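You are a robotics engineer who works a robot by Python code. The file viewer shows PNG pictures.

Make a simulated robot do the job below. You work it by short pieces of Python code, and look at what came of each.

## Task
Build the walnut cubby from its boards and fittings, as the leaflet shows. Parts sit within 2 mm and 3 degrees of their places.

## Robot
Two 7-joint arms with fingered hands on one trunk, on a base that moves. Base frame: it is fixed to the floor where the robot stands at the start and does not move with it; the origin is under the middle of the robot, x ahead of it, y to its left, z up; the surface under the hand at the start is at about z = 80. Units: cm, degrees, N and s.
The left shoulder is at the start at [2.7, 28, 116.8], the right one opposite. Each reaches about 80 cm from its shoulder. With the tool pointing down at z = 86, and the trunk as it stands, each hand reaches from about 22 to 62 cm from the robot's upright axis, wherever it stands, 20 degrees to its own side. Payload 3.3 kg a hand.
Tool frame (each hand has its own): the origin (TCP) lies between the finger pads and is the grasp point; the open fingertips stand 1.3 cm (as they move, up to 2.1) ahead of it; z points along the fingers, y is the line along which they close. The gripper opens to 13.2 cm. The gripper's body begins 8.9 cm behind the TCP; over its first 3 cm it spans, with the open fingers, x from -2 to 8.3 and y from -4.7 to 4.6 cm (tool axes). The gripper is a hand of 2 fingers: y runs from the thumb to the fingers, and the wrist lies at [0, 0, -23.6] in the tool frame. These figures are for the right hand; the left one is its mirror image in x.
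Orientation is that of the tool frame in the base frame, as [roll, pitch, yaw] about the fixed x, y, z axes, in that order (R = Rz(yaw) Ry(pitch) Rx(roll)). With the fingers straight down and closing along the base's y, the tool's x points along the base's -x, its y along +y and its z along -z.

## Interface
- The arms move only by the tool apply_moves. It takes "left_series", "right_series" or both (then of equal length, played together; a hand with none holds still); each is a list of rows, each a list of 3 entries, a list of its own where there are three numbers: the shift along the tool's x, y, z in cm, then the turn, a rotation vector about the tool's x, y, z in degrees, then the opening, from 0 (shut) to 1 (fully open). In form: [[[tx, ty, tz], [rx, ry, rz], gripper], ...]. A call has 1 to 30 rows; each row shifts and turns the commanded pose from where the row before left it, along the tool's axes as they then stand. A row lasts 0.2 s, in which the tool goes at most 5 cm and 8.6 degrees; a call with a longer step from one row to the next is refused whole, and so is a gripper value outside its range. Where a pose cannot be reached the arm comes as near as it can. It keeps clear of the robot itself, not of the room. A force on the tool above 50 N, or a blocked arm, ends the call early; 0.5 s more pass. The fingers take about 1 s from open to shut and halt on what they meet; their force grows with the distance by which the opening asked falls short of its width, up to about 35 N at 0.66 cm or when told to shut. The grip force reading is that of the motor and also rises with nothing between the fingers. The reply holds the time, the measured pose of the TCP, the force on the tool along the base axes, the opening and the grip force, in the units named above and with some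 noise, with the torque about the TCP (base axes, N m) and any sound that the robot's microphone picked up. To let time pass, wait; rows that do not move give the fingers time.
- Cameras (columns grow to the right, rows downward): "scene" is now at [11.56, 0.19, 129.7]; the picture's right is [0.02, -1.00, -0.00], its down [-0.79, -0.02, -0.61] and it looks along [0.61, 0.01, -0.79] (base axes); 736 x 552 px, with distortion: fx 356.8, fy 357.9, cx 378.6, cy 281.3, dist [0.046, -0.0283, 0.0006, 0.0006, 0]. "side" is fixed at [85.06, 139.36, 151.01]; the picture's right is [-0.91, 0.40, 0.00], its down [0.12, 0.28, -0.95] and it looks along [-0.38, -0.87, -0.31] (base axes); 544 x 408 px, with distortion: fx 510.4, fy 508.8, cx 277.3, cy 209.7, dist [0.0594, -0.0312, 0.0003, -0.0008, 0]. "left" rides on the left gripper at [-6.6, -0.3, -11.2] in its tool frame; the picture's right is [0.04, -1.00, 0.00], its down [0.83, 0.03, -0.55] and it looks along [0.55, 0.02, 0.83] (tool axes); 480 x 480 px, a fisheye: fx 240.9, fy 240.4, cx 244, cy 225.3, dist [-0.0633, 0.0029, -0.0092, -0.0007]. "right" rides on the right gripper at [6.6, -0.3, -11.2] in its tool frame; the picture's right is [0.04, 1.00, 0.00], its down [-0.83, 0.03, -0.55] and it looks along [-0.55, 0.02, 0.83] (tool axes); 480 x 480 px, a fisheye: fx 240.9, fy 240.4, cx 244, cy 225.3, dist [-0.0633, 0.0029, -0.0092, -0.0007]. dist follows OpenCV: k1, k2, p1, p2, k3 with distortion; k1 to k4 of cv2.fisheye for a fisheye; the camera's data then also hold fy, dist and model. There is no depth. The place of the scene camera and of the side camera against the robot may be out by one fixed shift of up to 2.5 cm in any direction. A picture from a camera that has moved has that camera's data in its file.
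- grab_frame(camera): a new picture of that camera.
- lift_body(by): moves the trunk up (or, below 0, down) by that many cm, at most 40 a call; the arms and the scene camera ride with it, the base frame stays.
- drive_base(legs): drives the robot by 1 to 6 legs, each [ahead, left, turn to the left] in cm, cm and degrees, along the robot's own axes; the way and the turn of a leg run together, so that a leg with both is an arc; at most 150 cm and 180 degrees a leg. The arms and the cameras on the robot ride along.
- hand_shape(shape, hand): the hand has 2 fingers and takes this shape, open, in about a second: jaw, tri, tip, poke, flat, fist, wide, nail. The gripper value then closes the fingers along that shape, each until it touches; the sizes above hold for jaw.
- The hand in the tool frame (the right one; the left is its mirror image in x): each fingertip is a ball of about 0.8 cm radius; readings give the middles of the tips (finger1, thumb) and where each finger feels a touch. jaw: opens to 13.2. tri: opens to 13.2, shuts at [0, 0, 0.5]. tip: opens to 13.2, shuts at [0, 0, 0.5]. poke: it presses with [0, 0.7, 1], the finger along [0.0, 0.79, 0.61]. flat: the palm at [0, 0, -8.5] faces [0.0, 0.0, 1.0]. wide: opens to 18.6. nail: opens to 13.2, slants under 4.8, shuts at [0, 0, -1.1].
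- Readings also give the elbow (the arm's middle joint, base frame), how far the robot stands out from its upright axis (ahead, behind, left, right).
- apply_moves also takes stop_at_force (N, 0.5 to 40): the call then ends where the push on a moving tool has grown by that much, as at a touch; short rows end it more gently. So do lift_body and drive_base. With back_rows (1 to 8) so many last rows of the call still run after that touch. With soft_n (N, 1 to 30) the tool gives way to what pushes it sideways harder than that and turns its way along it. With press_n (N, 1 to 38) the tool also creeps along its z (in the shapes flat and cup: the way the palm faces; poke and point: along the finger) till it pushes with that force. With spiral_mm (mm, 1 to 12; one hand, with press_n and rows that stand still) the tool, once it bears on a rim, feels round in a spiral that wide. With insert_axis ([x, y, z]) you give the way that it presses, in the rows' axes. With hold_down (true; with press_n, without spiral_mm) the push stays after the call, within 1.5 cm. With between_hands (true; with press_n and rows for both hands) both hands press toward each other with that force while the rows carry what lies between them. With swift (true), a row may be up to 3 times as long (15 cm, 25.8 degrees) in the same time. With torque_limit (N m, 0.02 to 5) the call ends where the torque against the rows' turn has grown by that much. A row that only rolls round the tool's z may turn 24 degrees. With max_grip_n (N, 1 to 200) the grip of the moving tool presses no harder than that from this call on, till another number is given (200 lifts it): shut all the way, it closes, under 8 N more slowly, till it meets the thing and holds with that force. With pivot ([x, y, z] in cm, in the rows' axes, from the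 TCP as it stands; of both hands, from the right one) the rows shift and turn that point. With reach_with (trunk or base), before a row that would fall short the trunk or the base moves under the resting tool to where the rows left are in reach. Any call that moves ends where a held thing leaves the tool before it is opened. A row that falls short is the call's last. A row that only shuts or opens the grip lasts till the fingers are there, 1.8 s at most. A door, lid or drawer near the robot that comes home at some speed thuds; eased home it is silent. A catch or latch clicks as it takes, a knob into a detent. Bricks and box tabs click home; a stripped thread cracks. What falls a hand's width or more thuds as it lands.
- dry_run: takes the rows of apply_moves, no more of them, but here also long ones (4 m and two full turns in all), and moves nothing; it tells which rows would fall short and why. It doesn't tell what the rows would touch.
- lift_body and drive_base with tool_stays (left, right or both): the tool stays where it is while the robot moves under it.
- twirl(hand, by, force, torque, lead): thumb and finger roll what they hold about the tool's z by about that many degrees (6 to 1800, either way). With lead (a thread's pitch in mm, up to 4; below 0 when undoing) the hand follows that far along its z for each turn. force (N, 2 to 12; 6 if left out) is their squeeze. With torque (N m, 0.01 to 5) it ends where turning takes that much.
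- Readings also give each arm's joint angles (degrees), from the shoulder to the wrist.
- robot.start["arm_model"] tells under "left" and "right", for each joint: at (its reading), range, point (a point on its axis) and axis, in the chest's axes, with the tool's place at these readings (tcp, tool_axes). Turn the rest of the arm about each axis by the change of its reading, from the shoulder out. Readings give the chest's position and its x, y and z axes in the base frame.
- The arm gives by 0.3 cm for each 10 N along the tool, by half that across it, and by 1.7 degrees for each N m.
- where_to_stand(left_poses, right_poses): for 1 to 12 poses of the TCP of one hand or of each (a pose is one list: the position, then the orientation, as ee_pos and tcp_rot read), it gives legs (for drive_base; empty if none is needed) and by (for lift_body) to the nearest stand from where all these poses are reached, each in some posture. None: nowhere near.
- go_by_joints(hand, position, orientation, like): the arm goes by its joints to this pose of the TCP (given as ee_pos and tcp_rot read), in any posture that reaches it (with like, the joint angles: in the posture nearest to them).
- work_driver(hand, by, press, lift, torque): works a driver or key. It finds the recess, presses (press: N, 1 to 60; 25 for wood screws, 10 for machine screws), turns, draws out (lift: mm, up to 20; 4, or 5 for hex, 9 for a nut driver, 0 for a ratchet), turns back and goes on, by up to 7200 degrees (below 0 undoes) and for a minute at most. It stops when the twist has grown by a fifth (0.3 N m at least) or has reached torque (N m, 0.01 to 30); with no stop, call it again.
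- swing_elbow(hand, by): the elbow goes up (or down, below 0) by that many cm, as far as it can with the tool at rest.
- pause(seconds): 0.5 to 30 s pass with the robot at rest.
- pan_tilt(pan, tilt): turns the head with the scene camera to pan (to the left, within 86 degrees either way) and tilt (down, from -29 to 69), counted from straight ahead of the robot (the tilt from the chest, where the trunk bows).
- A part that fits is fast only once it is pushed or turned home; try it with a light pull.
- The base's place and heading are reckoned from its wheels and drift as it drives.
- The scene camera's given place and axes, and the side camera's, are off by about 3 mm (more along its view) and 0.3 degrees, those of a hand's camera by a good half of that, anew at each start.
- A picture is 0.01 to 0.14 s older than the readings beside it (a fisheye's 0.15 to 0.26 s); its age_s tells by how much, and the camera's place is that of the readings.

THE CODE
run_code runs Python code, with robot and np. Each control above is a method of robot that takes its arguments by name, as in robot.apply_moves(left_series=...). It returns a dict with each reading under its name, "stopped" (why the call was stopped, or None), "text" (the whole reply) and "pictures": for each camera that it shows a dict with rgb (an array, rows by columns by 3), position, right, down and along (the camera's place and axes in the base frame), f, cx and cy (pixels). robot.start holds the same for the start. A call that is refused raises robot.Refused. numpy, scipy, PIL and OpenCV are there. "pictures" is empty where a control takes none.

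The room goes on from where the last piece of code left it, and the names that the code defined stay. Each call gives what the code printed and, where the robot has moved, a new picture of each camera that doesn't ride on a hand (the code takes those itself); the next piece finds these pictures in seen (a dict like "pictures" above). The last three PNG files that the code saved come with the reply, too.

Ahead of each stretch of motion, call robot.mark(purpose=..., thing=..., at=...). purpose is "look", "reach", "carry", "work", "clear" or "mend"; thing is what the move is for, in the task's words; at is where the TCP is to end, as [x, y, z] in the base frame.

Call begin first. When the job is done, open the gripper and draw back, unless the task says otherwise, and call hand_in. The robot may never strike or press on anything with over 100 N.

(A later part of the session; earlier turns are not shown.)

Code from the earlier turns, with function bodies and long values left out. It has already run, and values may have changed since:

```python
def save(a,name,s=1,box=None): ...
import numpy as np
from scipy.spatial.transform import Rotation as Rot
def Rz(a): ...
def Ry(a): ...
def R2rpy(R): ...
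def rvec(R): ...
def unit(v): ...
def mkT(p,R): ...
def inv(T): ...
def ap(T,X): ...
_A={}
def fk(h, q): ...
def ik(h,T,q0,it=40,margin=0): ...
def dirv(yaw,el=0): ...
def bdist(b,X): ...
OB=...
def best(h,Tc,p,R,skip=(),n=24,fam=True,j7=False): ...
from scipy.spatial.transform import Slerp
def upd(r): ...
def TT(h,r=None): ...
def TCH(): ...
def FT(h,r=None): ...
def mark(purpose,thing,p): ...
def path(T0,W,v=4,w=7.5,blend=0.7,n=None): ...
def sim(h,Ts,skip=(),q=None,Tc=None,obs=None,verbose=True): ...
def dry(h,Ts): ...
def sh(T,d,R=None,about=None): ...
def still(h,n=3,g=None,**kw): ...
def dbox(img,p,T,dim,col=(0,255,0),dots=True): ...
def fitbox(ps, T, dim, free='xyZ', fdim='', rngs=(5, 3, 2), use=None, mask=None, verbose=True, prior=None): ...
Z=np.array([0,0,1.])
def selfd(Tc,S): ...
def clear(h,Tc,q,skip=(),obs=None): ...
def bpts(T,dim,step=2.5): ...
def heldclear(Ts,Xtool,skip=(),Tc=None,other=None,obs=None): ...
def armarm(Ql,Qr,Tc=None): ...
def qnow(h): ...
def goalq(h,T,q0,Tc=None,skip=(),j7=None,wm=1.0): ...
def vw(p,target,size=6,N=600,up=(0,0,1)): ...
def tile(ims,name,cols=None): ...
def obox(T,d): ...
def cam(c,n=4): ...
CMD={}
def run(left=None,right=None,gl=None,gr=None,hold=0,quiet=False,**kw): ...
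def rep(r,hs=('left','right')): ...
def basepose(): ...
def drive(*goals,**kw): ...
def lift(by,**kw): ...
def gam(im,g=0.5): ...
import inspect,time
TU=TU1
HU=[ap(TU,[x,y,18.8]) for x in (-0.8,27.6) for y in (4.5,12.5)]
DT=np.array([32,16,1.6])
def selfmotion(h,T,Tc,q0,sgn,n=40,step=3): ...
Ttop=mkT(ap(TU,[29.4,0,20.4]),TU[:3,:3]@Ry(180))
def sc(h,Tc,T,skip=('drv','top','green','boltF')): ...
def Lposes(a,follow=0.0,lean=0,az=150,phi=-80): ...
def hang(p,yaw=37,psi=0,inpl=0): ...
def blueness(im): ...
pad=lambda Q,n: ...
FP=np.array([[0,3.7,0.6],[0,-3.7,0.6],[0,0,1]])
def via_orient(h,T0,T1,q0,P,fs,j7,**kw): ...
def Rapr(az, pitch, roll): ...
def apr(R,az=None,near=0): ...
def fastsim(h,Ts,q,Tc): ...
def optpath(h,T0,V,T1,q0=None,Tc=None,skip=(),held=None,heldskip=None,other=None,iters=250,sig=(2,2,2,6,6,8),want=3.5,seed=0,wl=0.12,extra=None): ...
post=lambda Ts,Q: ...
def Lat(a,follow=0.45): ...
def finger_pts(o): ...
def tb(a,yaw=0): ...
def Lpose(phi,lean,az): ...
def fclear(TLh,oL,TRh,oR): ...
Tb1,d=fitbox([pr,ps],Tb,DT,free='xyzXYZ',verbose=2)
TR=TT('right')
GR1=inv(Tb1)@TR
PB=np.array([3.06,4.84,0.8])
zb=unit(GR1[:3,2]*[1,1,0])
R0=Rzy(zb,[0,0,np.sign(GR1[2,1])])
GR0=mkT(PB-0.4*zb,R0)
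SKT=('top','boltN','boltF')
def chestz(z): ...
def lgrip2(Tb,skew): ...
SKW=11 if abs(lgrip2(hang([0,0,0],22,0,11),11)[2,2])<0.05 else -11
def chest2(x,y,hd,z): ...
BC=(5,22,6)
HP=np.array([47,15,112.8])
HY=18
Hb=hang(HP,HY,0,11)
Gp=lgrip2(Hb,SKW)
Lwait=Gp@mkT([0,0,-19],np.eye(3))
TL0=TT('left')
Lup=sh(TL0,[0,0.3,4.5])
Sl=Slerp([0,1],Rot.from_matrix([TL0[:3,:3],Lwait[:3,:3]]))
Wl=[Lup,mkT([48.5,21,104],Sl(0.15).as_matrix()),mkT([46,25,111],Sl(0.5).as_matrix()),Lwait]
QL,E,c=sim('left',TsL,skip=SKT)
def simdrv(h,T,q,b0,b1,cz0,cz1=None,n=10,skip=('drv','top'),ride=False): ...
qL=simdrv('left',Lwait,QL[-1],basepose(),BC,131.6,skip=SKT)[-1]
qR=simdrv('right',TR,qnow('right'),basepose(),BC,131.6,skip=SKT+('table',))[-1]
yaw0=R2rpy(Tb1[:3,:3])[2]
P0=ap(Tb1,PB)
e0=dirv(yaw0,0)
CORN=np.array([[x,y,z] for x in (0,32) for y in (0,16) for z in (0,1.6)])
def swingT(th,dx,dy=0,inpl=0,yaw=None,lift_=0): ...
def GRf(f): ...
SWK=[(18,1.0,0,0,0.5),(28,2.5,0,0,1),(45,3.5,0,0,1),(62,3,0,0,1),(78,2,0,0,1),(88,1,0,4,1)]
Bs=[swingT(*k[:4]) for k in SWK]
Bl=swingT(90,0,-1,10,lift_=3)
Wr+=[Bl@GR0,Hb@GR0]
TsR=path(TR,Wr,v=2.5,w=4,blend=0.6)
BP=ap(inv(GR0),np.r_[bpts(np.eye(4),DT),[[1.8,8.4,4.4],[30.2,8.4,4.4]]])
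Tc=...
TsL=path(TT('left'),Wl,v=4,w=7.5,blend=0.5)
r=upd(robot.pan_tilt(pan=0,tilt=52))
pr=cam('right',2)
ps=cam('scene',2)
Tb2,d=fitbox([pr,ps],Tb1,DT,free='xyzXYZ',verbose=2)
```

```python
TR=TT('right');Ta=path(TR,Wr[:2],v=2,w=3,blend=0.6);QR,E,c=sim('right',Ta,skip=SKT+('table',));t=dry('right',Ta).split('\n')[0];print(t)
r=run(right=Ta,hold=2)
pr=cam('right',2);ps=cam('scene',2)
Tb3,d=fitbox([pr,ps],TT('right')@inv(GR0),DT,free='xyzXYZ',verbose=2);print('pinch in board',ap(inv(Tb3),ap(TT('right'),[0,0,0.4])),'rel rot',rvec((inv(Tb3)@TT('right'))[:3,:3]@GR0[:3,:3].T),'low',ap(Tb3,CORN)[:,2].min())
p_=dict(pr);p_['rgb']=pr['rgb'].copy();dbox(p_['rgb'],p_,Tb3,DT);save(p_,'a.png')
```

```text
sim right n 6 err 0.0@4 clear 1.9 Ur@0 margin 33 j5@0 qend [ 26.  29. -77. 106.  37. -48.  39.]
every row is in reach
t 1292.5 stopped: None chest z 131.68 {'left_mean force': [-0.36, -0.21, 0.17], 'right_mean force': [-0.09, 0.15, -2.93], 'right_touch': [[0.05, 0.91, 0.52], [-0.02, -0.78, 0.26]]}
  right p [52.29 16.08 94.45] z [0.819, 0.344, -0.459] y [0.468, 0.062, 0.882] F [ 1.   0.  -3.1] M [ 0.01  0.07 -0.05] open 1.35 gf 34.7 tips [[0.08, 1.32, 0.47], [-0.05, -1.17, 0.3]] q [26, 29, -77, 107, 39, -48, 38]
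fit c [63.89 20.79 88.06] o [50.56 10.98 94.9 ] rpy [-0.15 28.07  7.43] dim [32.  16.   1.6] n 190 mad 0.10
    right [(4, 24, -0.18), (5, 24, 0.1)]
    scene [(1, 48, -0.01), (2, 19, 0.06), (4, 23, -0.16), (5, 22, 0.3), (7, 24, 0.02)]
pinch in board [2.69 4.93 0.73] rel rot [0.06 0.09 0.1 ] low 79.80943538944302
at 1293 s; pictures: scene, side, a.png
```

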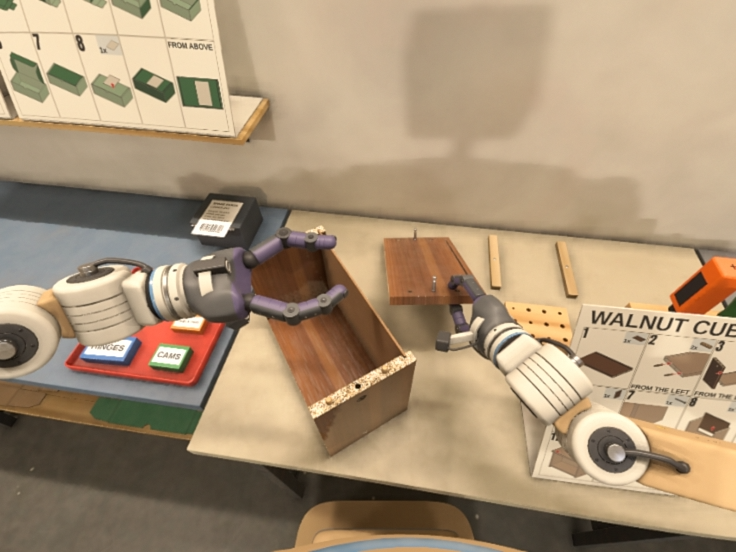

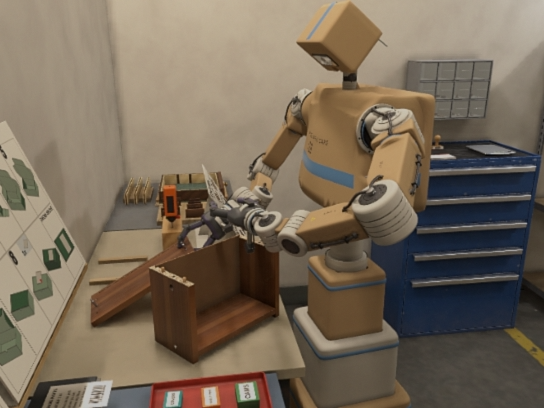

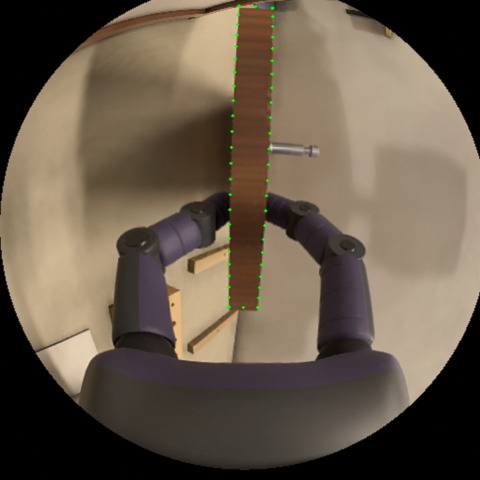

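```python
r=lift(6,tool_stays='both');print(qnow('right'),r['right_elbow'])
r=upd(robot.swing_elbow(hand='right',by=7));CMD.clear();rep(r);print(r['right_elbow'])
PB=np.array([2.9,4.9,0.8]);GR0=mkT(PB-0.4*zb,R0)
SWK2=[(45,3.5,0.1,0),(62,3,0.3,0),(78,2,0.5,0),(88,1,0.5,4)]
Wr2=[swingT(*k)@GR0 for k in SWK2]+[swingT(90,0,0,10,lift_=3)@GR0]
Ts=path(TT('right'),Wr2,v=2.2,w=3.5,blend=0.6);QR,E,c=sim('right',Ts,skip=SKT+('table',));BP=ap(inv(GR0),np.r_[bpts(np.eye(4),DT),[[1.8,8.4,4.4],[30.2,8.4,4.4]]]);heldclear(Ts,BP,skip=SKT,other={'left':qnow('left')[None]})
print(dry('right',Ts+path(Ts[-1],[Hb@GR0])).split('\n')[0]);print([round(ap(T@inv(GR0),CORN)[:,2].min()-80,2) for T in Ts])
```

```text
chest [10.07, 20.41, 137.56] None
[ 23.4  25.8 -79.   93.3  37.4 -37.   43.8] [18.77, -18.88, 112.64]
t 1295.4 stopped: None chest z 137.51 {'right_touch': [[0.05, 0.87, 0.51], [0.03, -0.73, 0.33]]}
  left p [ 41.02  33.37 112.99] z [0.316, -0.949, 0.003] y [-0.949, -0.316, -0.0] F [-0.4 -0.9  0.7] M [ 0.02 -0.01  0.01] open 5.91 gf 0.2 tips [[0.05, 3.7, 0.44], [-0.03, -3.81, 0.44]] q [54, 53, -98, 105, 15, 29, -34]
  right p [52.34 16.21 94.35] z [0.821, 0.346, -0.453] y [0.461, 0.063, 0.885] F [-0.1 -1.5 -2.5] M [ 0.02  0.   -0.01] open 1.35 gf 35.3 tips [[0.08, 1.32, 0.47], [-0.05, -1.17, 0.3]] q [51, 24, -122, 92, 50, -51, 72]
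[28.01, -19.62, 119.17]
sim right n 21 err 0.0@7 clear 3.3 Ur@0 margin 1 j5@10 qend [ 105.    4. -102.   67.  -83.   20.  151.]
held {'table': (-0.3, 12), 'block': (3.2, 19), 'Ub': (5.4, 17), 'cam1': (5.1, 15), 'cam2': (1.5, 18), 'Uback': (4.3, 0)}
every row is in reach
[np.float64(-0.14), np.float64(-0.22), np.float64(-0.25), np.float64(-0.22), np.float64(-0.13), np.float64(-0.11), np.float64(-0.2), np.float64(-0.26), np.float64(-0.24), np.float64(-0.15), np.float64(-0.12), np.float64(-0.22), np.float64(-0.27), np.float64(-0.22), np.float64(-0.12), np.float64(-0.1), np.float64(-0.13), np.float64(0.05), np.float64(0.93), np.float64(2.32), np.float64(3.0)]
at 1295 s; pictures: scene, side
```

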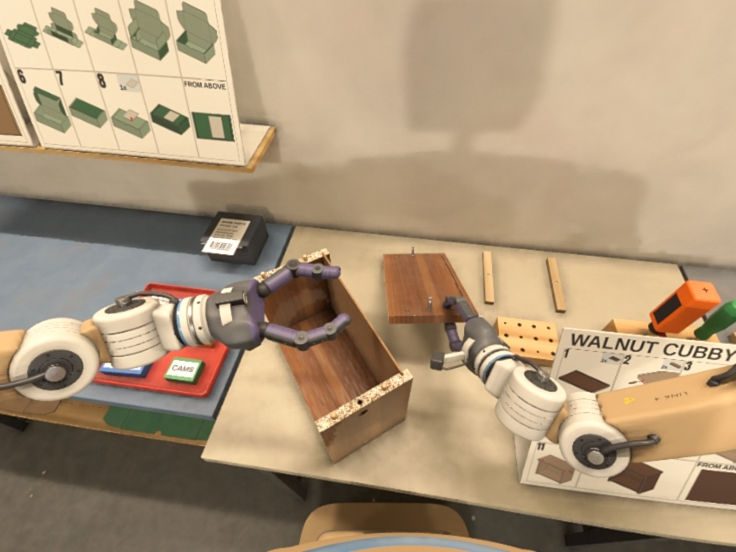

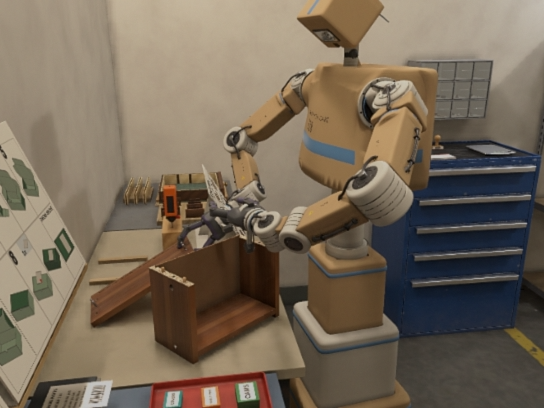

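```python
ths=np.array([28,36,45,54,62,70,78,84,88,90]);f=lambda v:np.interp(ths,[28,45,62,78,88,90],v)
Wr2=[swingT(t,a,b,c_,lift_=l)@GR0 for t,a,b,c_,l in zip(ths,f([2.5,3.5,3,2,1,0.5]),f([0.1,0.3,0.5,0.8,0.9,0.9]),f([0,0,0,1,5,8]),f([0,0.08,0.15,0.3,0.4,0.8]))][1:]+[swingT(90,0,0.5,11,lift_=3.5)@GR0]
Ts=path(TT('right'),Wr2,v=2,w=3.2,blend=0.5);QR,E,c=sim('right',Ts,skip=SKT+('table',));heldclear(Ts,BP,skip=SKT,other={'left':qnow('left')[None]});t=dry('right',Ts).split('\n')[0];print(t,np.array([ap(T@inv(GR0),CORN)[:,2].min()-80 for T in Ts]).round(2))
if 'short' not in t:
    r=run(right=Ts,hold=2)
    pr=cam('right',2);ps=cam('scene',2);pl=cam('left',2)
    Tb4,d=fitbox([pr,ps,pl],TT('right')@inv(GR0),DT,free='xyzXYZ',rngs=(8,5,3,2),verbose=2);print('pinch in board',ap(inv(Tb4),ap(TT('right'),[0,0,0.4])),'rel rot',rvec((inv(Tb4)@TT('right'))[:3,:3]@GR0[:3,:3].T),'low',ap(Tb4,CORN)[:,2].min())
    ims=[]
    for p in (pr,pl):
        p_=dict(p);p_['rgb']=p['rgb'].copy();dbox(p_['rgb'],p_,Tb4,DT);ims.append(p_)
    tile(ims,'a.png')
```

```text
sim right n 24 err 0.0@1 clear 3.3 Ur@0 margin 1 j5@11 qend [ 107.    2. -104.   65.  -83.   22.  151.]
held {'wall': (6.0, 0), 'table': (-0.1, 0), 'block': (3.5, 22), 'Ub': (5.4, 19), 'cam1': (4.9, 17), 'cam2': (1.5, 20), 'Uback': (4.2, 0)}
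every row is in reach [-0.1  -0.07 -0.01  0.    0.    0.04  0.03  0.03  0.07  0.07  0.08  0.11  0.12  0.16  0.19  0.2   0.26  0.28  0.32  0.37  0.59  1.42  2.82  3.5 ]
t 1301.6 stopped: None chest z 137.59 {'left_mean force': [0.15, 0.09, -0.04], 'right_mean force': [-0.02, -0.12, -5.25], 'right_touch': [[-0.08, 0.83, 0.58], [-0.03, -0.81, 0.32]]}
  right p [ 50.27  16.5  114.75] z [-0.01, 0.046, -0.999] y [0.991, 0.132, -0.003] F [ 0.7 -0.1 -6.1] M [ 0.   -0.05  0.01] open 1.33 gf 34.7 tips [[0.08, 1.32, 0.47], [-0.05, -1.17, 0.3]] q [106, 3, -102, 67, -84, 21, 152]
fit c [ 50.07  16.57 100.63] o [ 50.12  12.14 117.98] rpy [-95.    77.63 -87.98] dim [32.  16.   1.6] n 326 mad 0.22
    right [(4, 24, 0.03), (5, 24, -0.08)]
    scene [(0, 48, -0.22), (2, 48, 0.19), (4, 21, 0.12), (5, 21, 0.12), (6, 24, 0.06)]
    left [(0, 40, -0.13), (2, 24, -0.29), (3, 26, 0.41), (4, 20, -1.1)]
pinch in board [2.61 5.   0.74] rel rot [-0.52 -0.99  1.52] low 83.28230314189089
at 1302 s; pictures: scene, side, a.png
```

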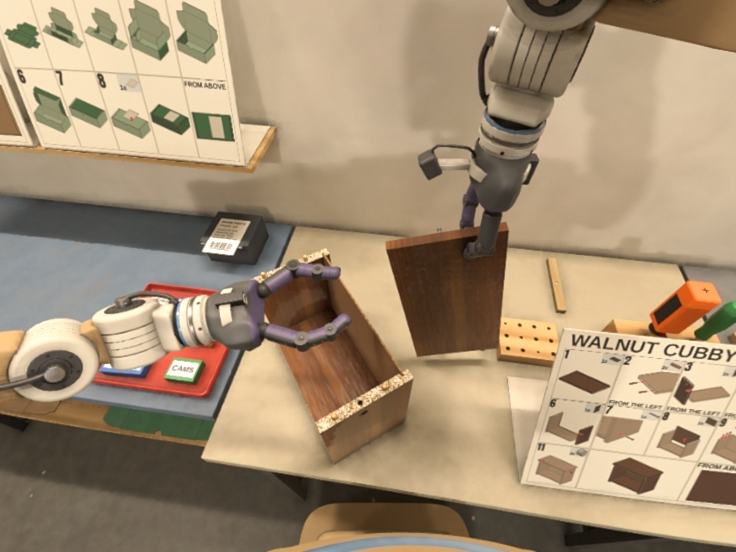

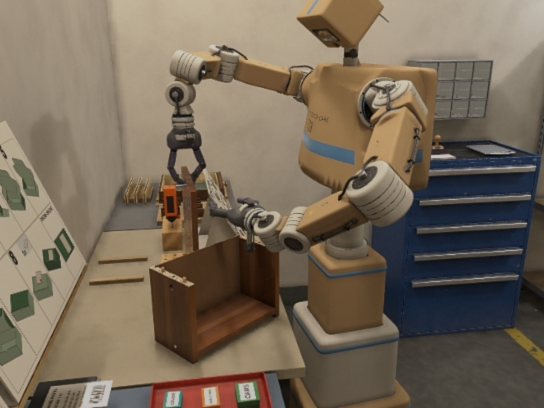

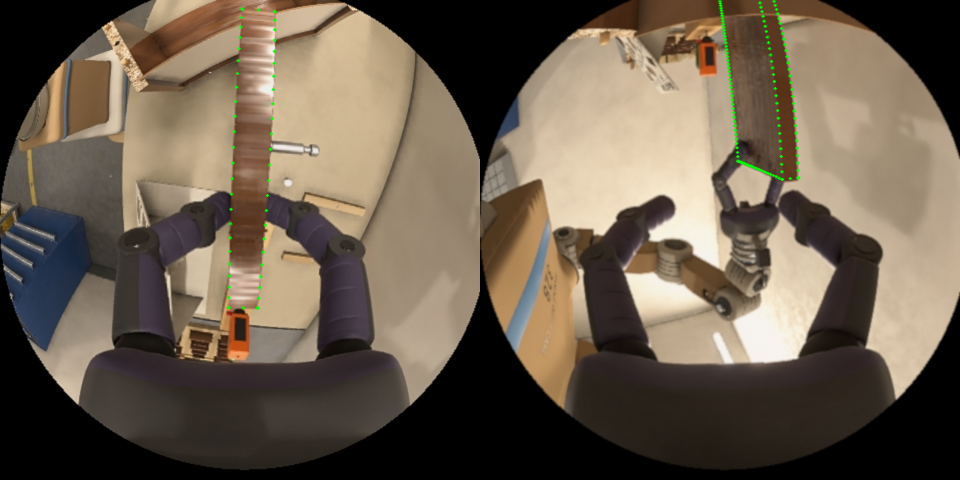

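```python
GRh=inv(Tb4)@TT('right');Hb=hang([47,15,112.6],HY,0,12);Tg=Hb@GRh
Ts=path(TT('right'),[Tg],v=2.5,w=3);QR,E,c=sim('right',Ts,skip=SKT);BP=ap(inv(GRh),np.r_[bpts(np.eye(4),DT),[[1.8,8.4,4.4],[30.2,8.4,4.4]]]);heldclear(Ts,BP,skip=SKT,other={'left':qnow('left')[None]});t=dry('right',Ts).split('\n')[0];print(t)
Gp=lgrip2(Hb,12);TsL=path(TT('left'),[Gp@mkT([0,0,-12.5],np.eye(3))],n=len(Ts));QL,E,c=sim('left',TsL+path(TsL[-1],[Gp]),skip=SKT)
if 'short' not in t:
    r=run(right=Ts,left=TsL,hold=2)
    pr=cam('right',2);ps=cam('scene',3);pl=cam('left',3)
    Tb5,d=fitbox([pr,ps,pl],TT('right')@inv(GRh),DT,free='xyzXYZ',rngs=(8,5,3,2),verbose=2);print('pinch in board',ap(inv(Tb5),ap(TT('right'),[0,0,0.4])))
    print('board centre in left tool',ap(inv(TT('left')),ap(Tb5,DT/2)),'normal',TT('left')[:3,:3].T@Tb5[:3,2])
    ims=[]
    for p in (pr,pl):
        p_=dict(p);p_['rgb']=p['rgb'].copy();dbox(p_['rgb'],p_,Tb5,DT);ims.append(p_)
    tile(ims,'a.png')
```

```text
sim right n 7 err 0.0@6 clear 13.8 self@3 margin 1 j5@6 qend [ 128.    5. -109.   75.  -83.   41.  144.]
held {'leaf': (5.9, 6), 'table': (4.1, 0), 'block': (4.5, 0), 'cam2': (5.8, 0)}
every row is in reach
sim left n 12 err 0.0@6 clear 3.2 Uback@10 margin 41 j4@0 qend [ 55.  19. -95.  84.  12.  15. -32.]
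t 1304.4 stopped: None chest z 137.62 {'left_mean force': [0.08, 0.07, 0.04], 'right_mean force': [0.03, -0.02, -5.0], 'right_touch': [[0.03, 0.77, 0.4], [-0.01, -0.77, 0.34]]}
  left p [ 42.91  27.27 112.45] z [0.309, -0.951, 0.002] y [-0.951, -0.309, -0.0] F [-0.8  0.1 -0.1] M [ 0.01 -0.04  0.  ] open 5.91 gf 0.1 tips [[0.05, 3.7, 0.44], [-0.03, -3.81, 0.44]] q [54, 42, -97, 100, 14, 22, -34]
  right p [ 46.91  14.55 126.67] z [-0.003, 0.052, -0.999] y [0.946, 0.325, 0.014] F [ 0.9 -0.5 -5. ] M [-0.01  0.02 -0.02] open 1.34 gf 35.2 tips [[0.08, 1.32, 0.47], [-0.05, -1.17, 0.3]] q [133, 6, -116, 81, -73, 46, 150]
fit c [ 46.92  14.7  112.69] o [ 47.52  10.42 130.07] rpy [-90.39  77.19 -72.11] dim [32.  16.   1.6] n 253 mad 0.16
    right [(4, 23, 0.02), (5, 24, 0.33)]
    scene [(0, 46, -0.01), (4, 21, -0.0), (5, 23, 0.03), (6, 24, -0.08)]
    left [(2, 40, -0.99), (3, 46, 0.01)]
pinch in board [2.78 4.87 0.73]
board centre in left tool [ 0.22  0.07 13.19] normal [-0. -1. -0.]
at 1304 s; pictures: scene, side, a.png
```

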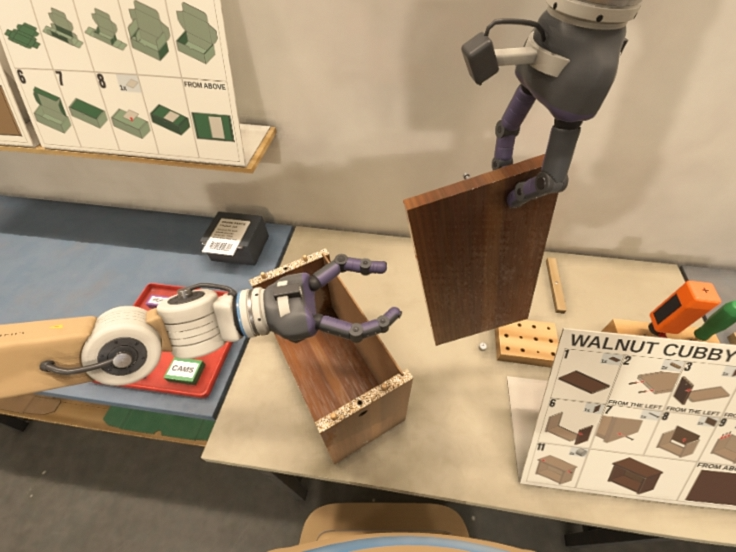

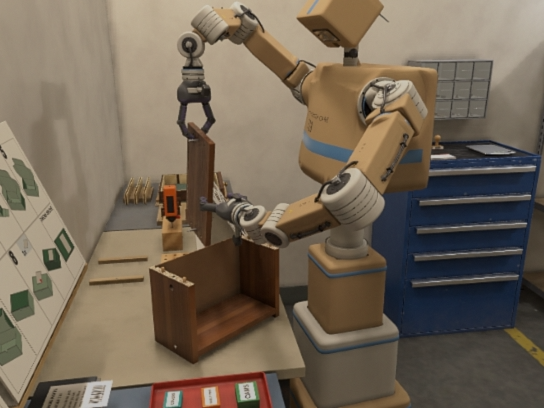

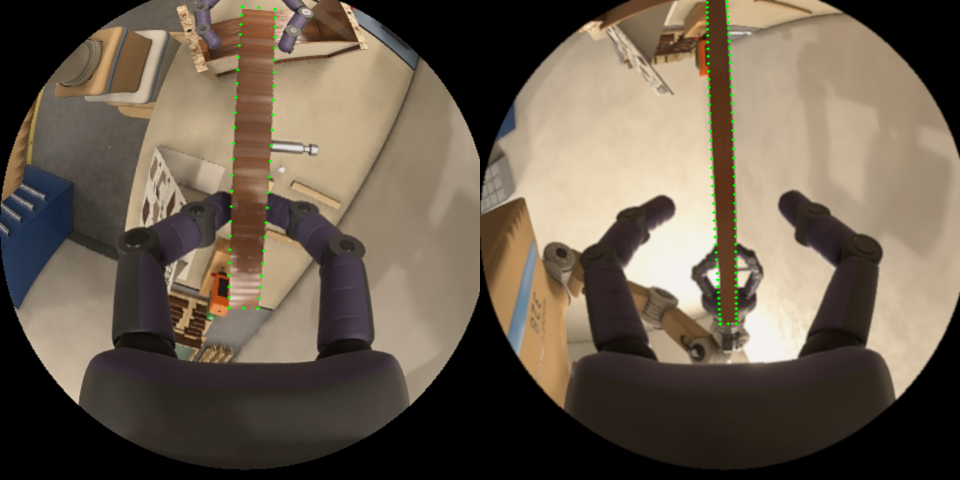

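```python
T0=TT('left');Tg=T0@mkT([0.2,0.07,12.7],np.eye(3));mark("reach","top board",Tg[:3,3])
r=run(left=path(T0,[T0@mkT([0.2,0.07,11.2],np.eye(3))],v=2.5),hold=1,quiet=True)
r=run(left=path(TT('left'),[Tg],v=0.4),hold=1,stop_at_force=3,quiet=True);print(r['stopped'],ap(inv(TT('left')),ap(Tb5,DT/2)),r.get('left_touch'),FT('right')[0].round(1))
pl=cam('left',2);pr=cam('right',2);tile([pr,pl],'a.png')
if not r['stopped']:
    r=still('left',2,g=0,max_grip_n=200);rep(r,'right')
```

```text
None [-0.06  0.03  0.37] None [-0.5  0.1 -4.9]
t 1310.3 stopped: None chest z 137.54 {'left_mean force': [-0.08, 0.05, -0.04], 'left_touch': [[-0.05, 0.89, 0.39], [0.0, -0.78, 0.24]], 'right_mean force': [-0.05, 0.01, -5.19], 'right_touch': [[-0.05, 0.8, 0.43], [-0.06, -0.8, 0.35]]}
  left p [ 46.83  15.08 112.75] z [0.307, -0.952, 0.0] y [-0.952, -0.307, 0.0] F [ 0.5  0.2 -0.9] M [-0.04  0.05 -0.03] open 1.31 gf 35.1 tips [[-0.01, 1.26, 0.48], [-0.01, -1.18, 0.35]] q [54, 20, -93, 86, 11, 14, -33]
t 1310.3 stopped: None chest z 137.54 {'left_mean force': [-0.08, 0.05, -0.04], 'left_touch': [[-0.05, 0.89, 0.39], [0.0, -0.78, 0.24]], 'right_mean force': [-0.05, 0.01, -5.19], 'right_touch': [[-0.05, 0.8, 0.43], [-0.06, -0.8, 0.35]]}
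  right p [ 46.93  14.53 126.68] z [-0.003, 0.052, -0.999] y [0.946, 0.325, 0.014] F [-0.3  0.3 -5.4] M [-0.05 -0.02  0.03] open 1.34 gf 35.1 tips [[0.08, 1.32, 0.47], [0.01, -1.27, 0.28]] q [133, 6, -116, 81, -73, 46, 150]
at 1310 s; pictures: scene, side, a.png
```

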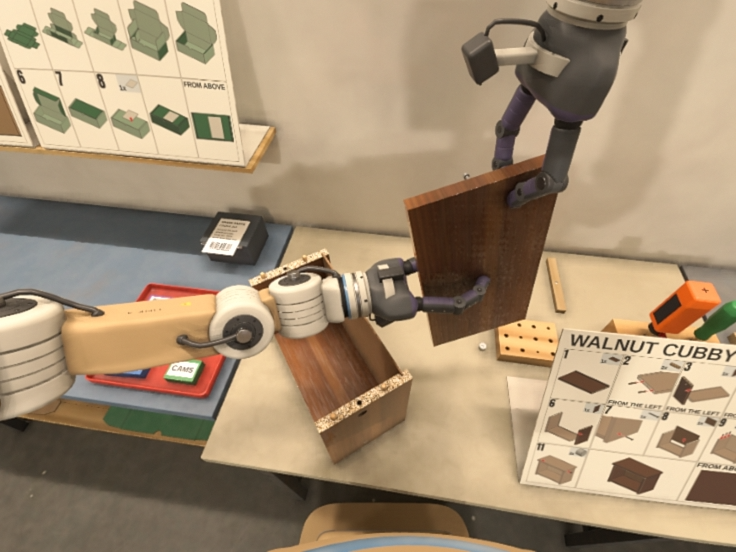

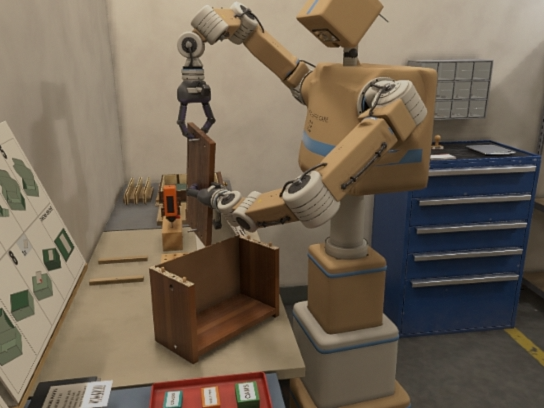

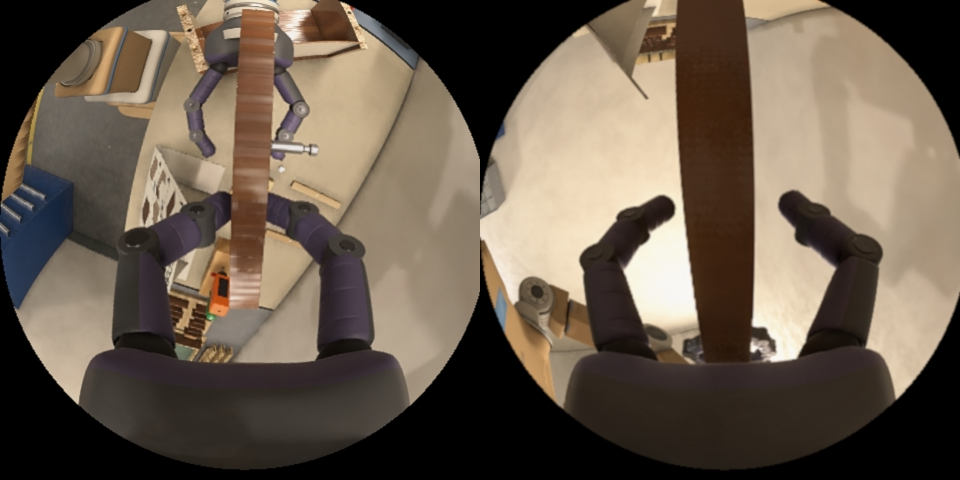

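```python
GL=inv(TT('left'))@Tb5   # board in left tool
print('centre in left',ap(GL,DT/2))
HB=[ap(TU,[-0.8,8.5,18.8]),ap(TU,[27.6,8.5,18.8])];print(HB,ap(Ttop,[[30.2,8.5,1.6],[1.8,8.5,1.6]]))
OB.pop('top',None);OB.pop('boltN',None);OB.pop('boltF',None)
CAMR=np.array([6.6,-0.3,-11.2]);AXR=unit([-0.55,0.02,0.83]);DNR=unit([-0.83,0.03,-0.55]);RTR=unit([0.04,1,0])
def seen_ok(T,X,h='right'):
    s=np.array([1 if h=='right' else -1,1,1]);v=ap(inv(T),X)*s-CAMR;v=v/np.linalg.norm(v,axis=-1,keepdims=True)
    th=np.degrees(np.arccos(v@AXR));dn=np.degrees(np.arctan2(v@DNR,v@AXR));return (th<50)&(dn<-10),th
OBF=dict(OB);OBF['topf']=obox(sh(Ttop,[0,0,0])@mkT([0,0,-6],np.eye(3)),np.array([32,16,7.6]))
Xs=np.array([HB[0],HB[0]+4*Z,HB[1],HB[1]+4*Z,HU[0],HU[1]]);Tc=TCH();rs=np.random.RandomState(0);res=[]
Pf,rf=finger_pts(0.5)
t0=time.time()
while time.time()-t0<45:
    c=rs.uniform([26,4,102.5],[50,20,107]);R=Rapr(rs.uniform(50,130),rs.uniform(-10,35),rs.uniform(-180,180));T=mkT(c-R@CAMR,R)
    ok,th=seen_ok(T,Xs)
    if not ok.all(): continue
    X=ap(T,np.r_[Pf,[[0,0,-11],[0,0,-18],[0,0,-23.6],CAMR]]);rr=np.r_[rf,4,4,5.5,2]
    cl=min((bdist(OBF[k],X)-rr).min() for k in OBF)
    if cl<2.5 or (selfd(Tc,X)-rr).min()<2.5: continue
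    s,q,i=best('right',Tc,T[:3,3],R,j7=True,n=12)
    if s>8: res.append((np.linalg.norm(c-HB[0]),s,c,T,q,i))
res.sort(key=lambda a:a[0]);print(len(res))
for d_,s,c,T,q,i in res[:14]: print(round(d_,1),int(s),c.round(1),apr(T[:3,:3]).round(),q.round(),i[:2],'az',np.degrees(np.arctan2(*(HB[0]-c)[[1,0]])).round())
```

```text
centre in left [-0.06  0.03  0.38]
[array([ 32.28,  29.49, 100.  ]), array([ 54.91,  46.64, 100.  ])] [[ 32.28  29.49 100.  ]
 [ 54.91  46.64 100.  ]]
698
15.4 12 [ 26.   15.7 102.8] [69.  2. 27.] [ 14.  30. -97.  91.  34.  18. 142.] (np.float64(3.2), 'self') az 66.0
17.2 12 [ 26.7  13.6 103.5] [79.  5. -4.] [ -5.  27. -41.  91. -30.  22.  89.] (np.float64(3.1), 'sup1') az 71.0
17.4 13 [ 28.3  13.  103.9] [53. 17. 26.] [ 12.  35. -96. 105.  42.  -8. 137.] (np.float64(3.3), 'self') az 77.0
17.4 16 [ 30.3  12.9 104.9] [68. 10. 40.] [ 11.  39. -83. 105.  18.   6. 152.] (np.float64(4.1), 'self') az 83.0
17.5 19 [ 30.5  12.3 102.7] [66.  8. 54.] [-15.  26. -42. 102. -13.  10. 148.] (np.float64(4.9), 'self') az 84.0
17.8 19 [ 27.7  13.  104.8] [65.  1. 39.] [ 12.  35. -95. 100.  35.  15. 152.] (np.float64(4.8), 'self') az 74.0
17.9 20 [ 26.   13.2 104.1] [73.  9. -1.] [ -1.  37. -61.  99.  -3.  16. 104.] (np.float64(5.2), 'Ur') az 69.0
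18.1 11 [ 27.1  12.9 105. ] [61. 11. 42.] [ 12.  37. -97. 107.  38.   1. 150.] (np.float64(2.8), 'self') az 73.0
18.4 16 [ 26.8  12.5 104.3] [ 74.  19. -31.] [  5.  42. -58. 105. -11.   4.  81.] (np.float64(4.0), 'sup1') az 72.0
18.5 20 [ 26.3  12.6 104.7] [67.  3. 21.] [  26.   33. -116.   96.   51.   11.  143.] (np.float64(5.2), 'self') az 71.0
18.7 16 [ 30.4  11.4 104.3] [62. 11. 41.] [  8.  39. -82. 105.  24.   4. 152.] (np.float64(4.2), 'self') az 84.0
18.8 15 [ 27.7  11.5 103. ] [78.  1. 17.] [-13.  19. -24.  87. -48.  24.  98.] (np.float64(4.0), 'sup1') az 76.0
18.8 18 [ 28.3  11.5 103.7] [56.  6. 42.] [  7.  35. -90. 101.  39.   8. 152.] (np.float64(4.7), 'self') az 78.0
18.8 14 [ 28.   12.4 106.6] [ 90.  18. -18.] [ 15.  43. -61. 103. -26.  12.  95.] (np.float64(3.5), 'sup1') az 76.0
at 1310 s; pictures: none, as the robot has not moved
```

```python
GLi=inv(GL);Tabove=sh(Ttop,[0,0,7.5]);Lab=Tabove@GLi;TL0=TT('left')
print(apr(Lab[:3,:3]),Lab[:3,3],rvec(TL0[:3,:3].T@Lab[:3,:3]))
Sl=Slerp([0,1],Rot.from_matrix([TL0[:3,:3],Lab[:3,:3]]))
Wl=[mkT([46.5,19,117.5],Sl(0.03).as_matrix()),mkT([45.5,26,120],Sl(0.3).as_matrix()),mkT([44.5,33,116],Sl(0.7).as_matrix()),Lab]
TsL=path(TL0,Wl,v=2.5,w=4.5,blend=0.8);QL,E,c=sim('left',TsL);BPL=ap(GL,np.r_[bpts(np.eye(4),DT),[[1.8,8.4,4.4],[30.2,8.4,4.4]]]);print(dry('left',TsL).split('\n')[0])
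TR0=TT('right');Rback=sh(TR0,-11*Tb5[:3,1]*[1,1,0]+[0,0,1.5]);TsR=path(TR0,[Rback],v=3);QR,E,c=sim('right',TsR);print(dry('right',TsR).split('\n')[0],Rback[:3,3])
heldclear(TsL,BPL,other={'right':QR[-1:]})
Robs=Rapr(68,8,8);Tobs=mkT(np.array([29,12.3,104.2])-Robs@CAMR,Robs);print(Tobs[:3,3],seen_ok(Tobs,Xs),apr(Rback[:3,:3],az=60))
OB['topf']=obox(Tabove@mkT([0,0,0],np.eye(3)),np.array([32,16,4.4]))
q1=goalq('right',Tobs,QR[-1],j7=110);print(q1)
Wc,_=via_orient('right',Rback,Tobs,QR[-1],[(46,6,120),(41,12,110),(35,18,101)],[0.3,0.55,0.8],110)
V0=[];near=-40
for T in Wc[:-1]:
    v=apr(T[:3,:3],near=near);near=v[2];V0.append(np.r_[T[:3,3],v])
print(np.round(V0))
post=lambda Ts,Q: 0.002*(np.maximum(np.abs(Q[-1]-q1)-25,0)**2).sum()
Pf,rf=finger_pts(1.5)
Wo,Vo=optpath('right',Rback,V0,Tobs,q0=QR[-1],held=Pf,other=QL[-1],iters=130,extra=post,want=3.5)
```

```text
[-65.66  -0.37 -89.91] [ 43.8   38.04 108.27] [  4.77   5.33 -89.79]
sim left n 24 err 0.0@1 clear 4.2 Uback@0 margin 38 j4@9 qend [ 37.  51. -78.  91.   7.  37.  50.]
every row is in reach
sim right n 6 err 0.0@3 clear 14.3 self@0 margin 9 j5@5 qend [ 136.   15. -128.   78.  -75.   49.  132.]
every row is in reach [ 50.29   4.35 128.18]
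held {'leaf': (5.9, 0), 'Ul': (4.7, 23), 'Ur': (2.9, 5), 'Uback': (1.9, 6), 'right': (5.6, 2)}
[32.24 21.97 96.13] (array([ True,  True,  True,  True,  True,  True]), array([28.47, 41.14, 39.72, 44.65, 26.09, 32.56])) [ 60.    86.99 -48.93]
[  35.81   33.8  -124.21   94.2    51.18    7.05  139.03]
[[ 46.   6. 120. 114.  62. -11.]
 [ 41.  12. 110. 107.  36. -13.]
 [ 35.  18. 101.  90.  15.  -5.]]
cost 8.91 rows 14 minclear 1.7 err 0.0 margin 12 [  24.   38. -104.   96.   35.   12.  131.]
cost 4.22 rows 12 minclear 1.8 err 0.0 margin 11 [  32.   36. -116.   95.   45.    9.  136.]
[[47.6, 5.8, 121.3, 88.2, 71.7, -18.0], [34.7, 11.2, 104.3, 74.3, 31.3, -14.3], [28.9, 16.8, 99.1, 68.7, 16.7, -1.7]]
at 1310 s; pictures: scene, side
```

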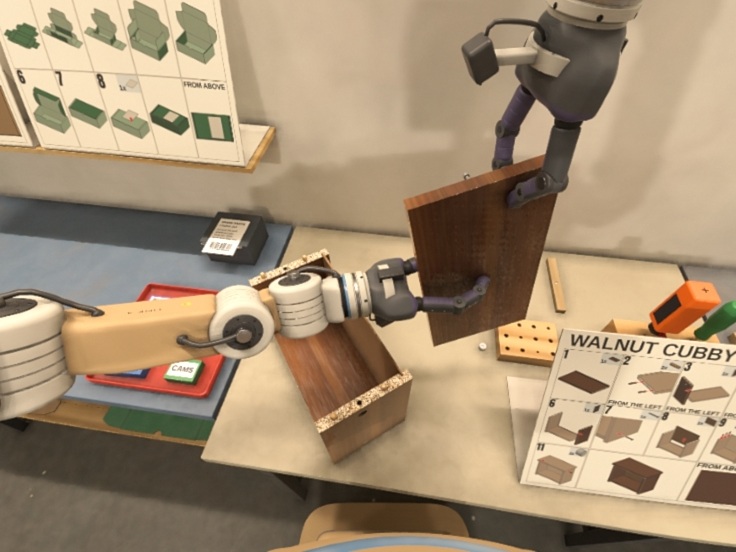

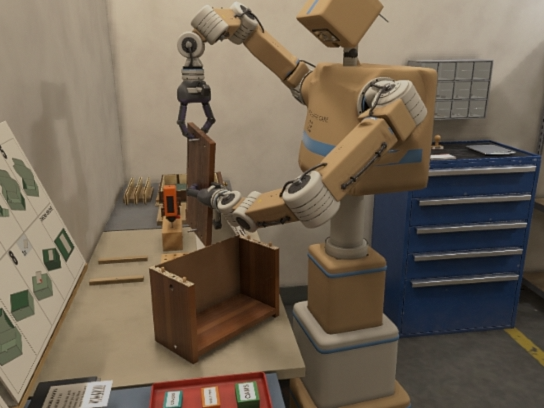

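```python
OB.pop('topf',None)
mark("clear","top board",Rback[:3,3])
r=still('right',2,g=0.28,quiet=True);print(FT('left')[0].round(1),FT('left')[1].round(2),r.get('left_touch'))
r=run(right=path(TT('right'),[Rback],v=3),gr=[0.28]*4+[0.1],quiet=True)
ps=cam('scene',2);Tb6,d=fitbox([ps],TT('left')@GL,DT,free='xyzXYZ',verbose=1);D=inv(TT('left')@GL)@Tb6;print('shift',ap(D,DT/2)-DT/2,rvec(D[:3,:3]))
Wl=[mkT([46.7,18,119.5],Sl(0.02).as_matrix()),mkT([45.5,26,122],Sl(0.3).as_matrix()),mkT([44.5,33,117],Sl(0.7).as_matrix()),Lab]
TsL=path(TT('left'),Wl,v=2.5,w=4.5,blend=0.8);QL,E,c=sim('left',TsL);heldclear(TsL,BPL,other={'right':qnow('right')[None]});t=dry('left',TsL).split('\n')[0];print(t)
if 'short' not in t and np.abs(rvec(D[:3,:3])).max()<4:
    mark("carry","top board",(Ttop@GLi)[:3,3]);r=run(left=TsL,hold=2)
    ps=cam('scene',4);pl=cam('left',3);sd=cam('side',4)
    Tb7,d=fitbox([ps,pl],TT('left')@GL,DT,free='xyzXYZ',verbose=2);D=inv(Tabove)@Tb7;print('vs planned',ap(D,DT/2)-DT/2,rvec(D[:3,:3]))
    p_=dict(pl);p_['rgb']=pl['rgb'].copy();dbox(p_['rgb'],p_,Tb7,DT);save(p_,'a.png')
```

```text
[-0.7 -0.2  0.4] [0.02 0.01 0.01] [[-0.02, 0.95, 0.43], [0.07, -0.64, 0.4]]
fit c [ 47.07  14.58 112.43] o [ 47.85  10.18 129.77] rpy [-90.42  77.66 -70.31] dim [32.  16.   1.6] n 149 mad 0.06
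shift [-0.02 -0.12  0.02] [-1.8  -0.31  0.51]
sim left n 25 err 0.0@1 clear 4.1 Uback@0 margin 36 j4@10 qend [ 37.  51. -79.  91.   8.  38.  51.]
held {'leaf': (5.9, 0), 'Ul': (4.7, 24), 'Ur': (4.6, 6), 'Uback': (3.8, 6), 'right': (4.0, 3)}
every row is in reach
t 1319.4 stopped: None chest z 137.57 {'left_mean force': [0.37, -0.31, -5.45], 'left_touch': [[-0.03, 0.75, 0.34], [0.01, -0.81, 0.48]], 'right_mean force': [0.51, 0.24, -0.03]}
  left p [ 43.6   38.23 108.54] z [0.415, -0.91, 0.002] y [0.001, 0.002, 1.0] F [ 0.5  0.2 -5.6] M [0.   0.03 0.01] open 1.23 gf 34.6 tips [[0.08, 1.22, 0.42], [-0.06, -1.32, 0.39]] q [37, 52, -79, 93, 8, 36, 51]
fit c [ 43.77  37.78 108.45] o [ 61.38  41.01 109.  ] rpy [ 178.24    0.01 -142.98] dim [32.  16.   1.6] n 199 mad 0.12
    scene [(0, 48, -0.09), (3, 45, 0.0), (4, 23, -0.14), (6, 20, 0.06), (7, 24, 0.1)]
    left [(2, 17, -0.38), (3, 16, 0.25)]
vs planned [ 0.03  0.16 -0.15] [-1.76 -0.02  0.13]
at 1320 s; pictures: scene, side, a.png
```

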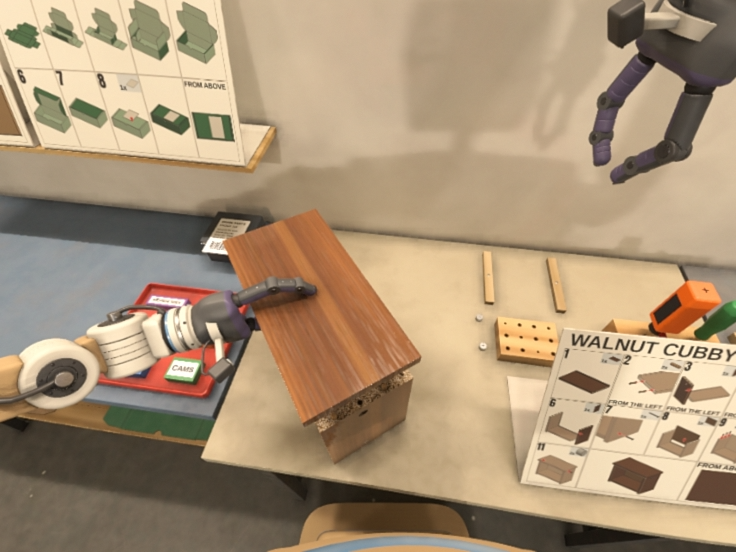

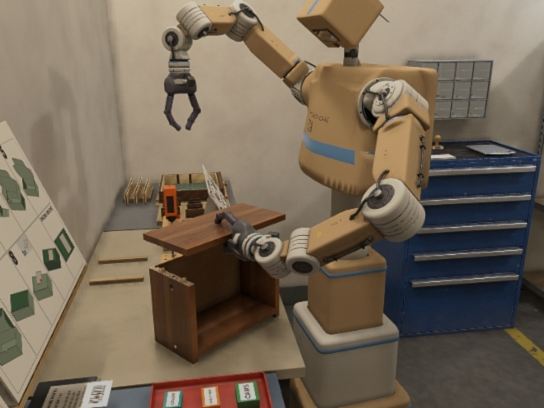

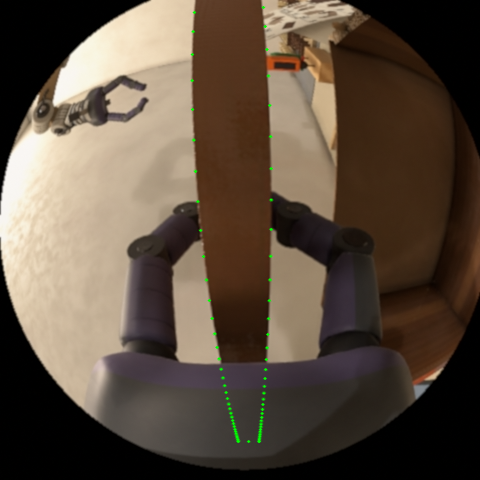

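```python
OB['topf']=obox(Tb7,np.array([32,16,1.6]))
Tobs=mkT(np.array([28.3,11.0,104.0])-Robs@CAMR,Robs)
Wo,Vo=optpath('right',TT('right'),Vo,Tobs,held=Pf,other=qnow('left'),iters=80,extra=post,want=4)
Ts=path(TT('right'),Wo,v=3.5,w=6.5,blend=0.5);Q,E,c=sim('right',Ts);heldclear(Ts,Pf);t=dry('right',Ts).split('\n')[0];print(t)
if 'short' not in t and c.min()>2.4:
    mark("look","bolts of the top board over their holes",Tobs[:3,3]);r=run(right=Ts,gr=0.1,hold=2)
    pr=cam('right',5);im=vw(pr,HB[0]+3*Z,22,1000);save(gam(im,0.7),'a.png');save(pr,'b.png')
```

```text
cost 3.08 rows 12 minclear 3.1 err 0.0 margin 11 [  31.   38. -118.   95.   47.   11.  136.]
cost 2.99 rows 12 minclear 3.1 err 0.0 margin 11 [  31.   38. -117.   96.   46.   11.  136.]
[[46.2, 5.2, 120.9, 87.5, 70.6, -15.6], [35.7, 12.9, 106.2, 74.0, 30.1, -12.8], [31.1, 16.5, 100.9, 70.5, 17.6, -1.6]]
sim right n 16 err 0.0@2 clear 4.8 self@12 margin 11 j4@8 qend [  31.   38. -118.   95.   46.   11.  136.]
held {'Ur': (3.9, 15), 'Uback': (5.0, 15)}
every row is in reach
t 1323.8 stopped: None chest z 137.68 {'left_mean force': [0.11, -0.16, -5.09], 'left_touch': [[0.0, 0.8, 0.35], [0.02, -0.81, 0.32]], 'right_mean force': [0.46, 0.36, -0.69]}
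  right p [31.35 20.64 95.77] z [0.373, 0.917, -0.139] y [0.91, -0.391, -0.14] F [-0.7  0.1  0. ] M [ 0.   -0.01  0.  ] open 1.4 gf 0.0 tips [[0.02, 1.52, 0.53], [-0.06, -1.46, 0.52]] q [28, 39, -114, 96, 44, 12, 134]
at 1324 s; pictures: scene, side, a.png, b.png
```

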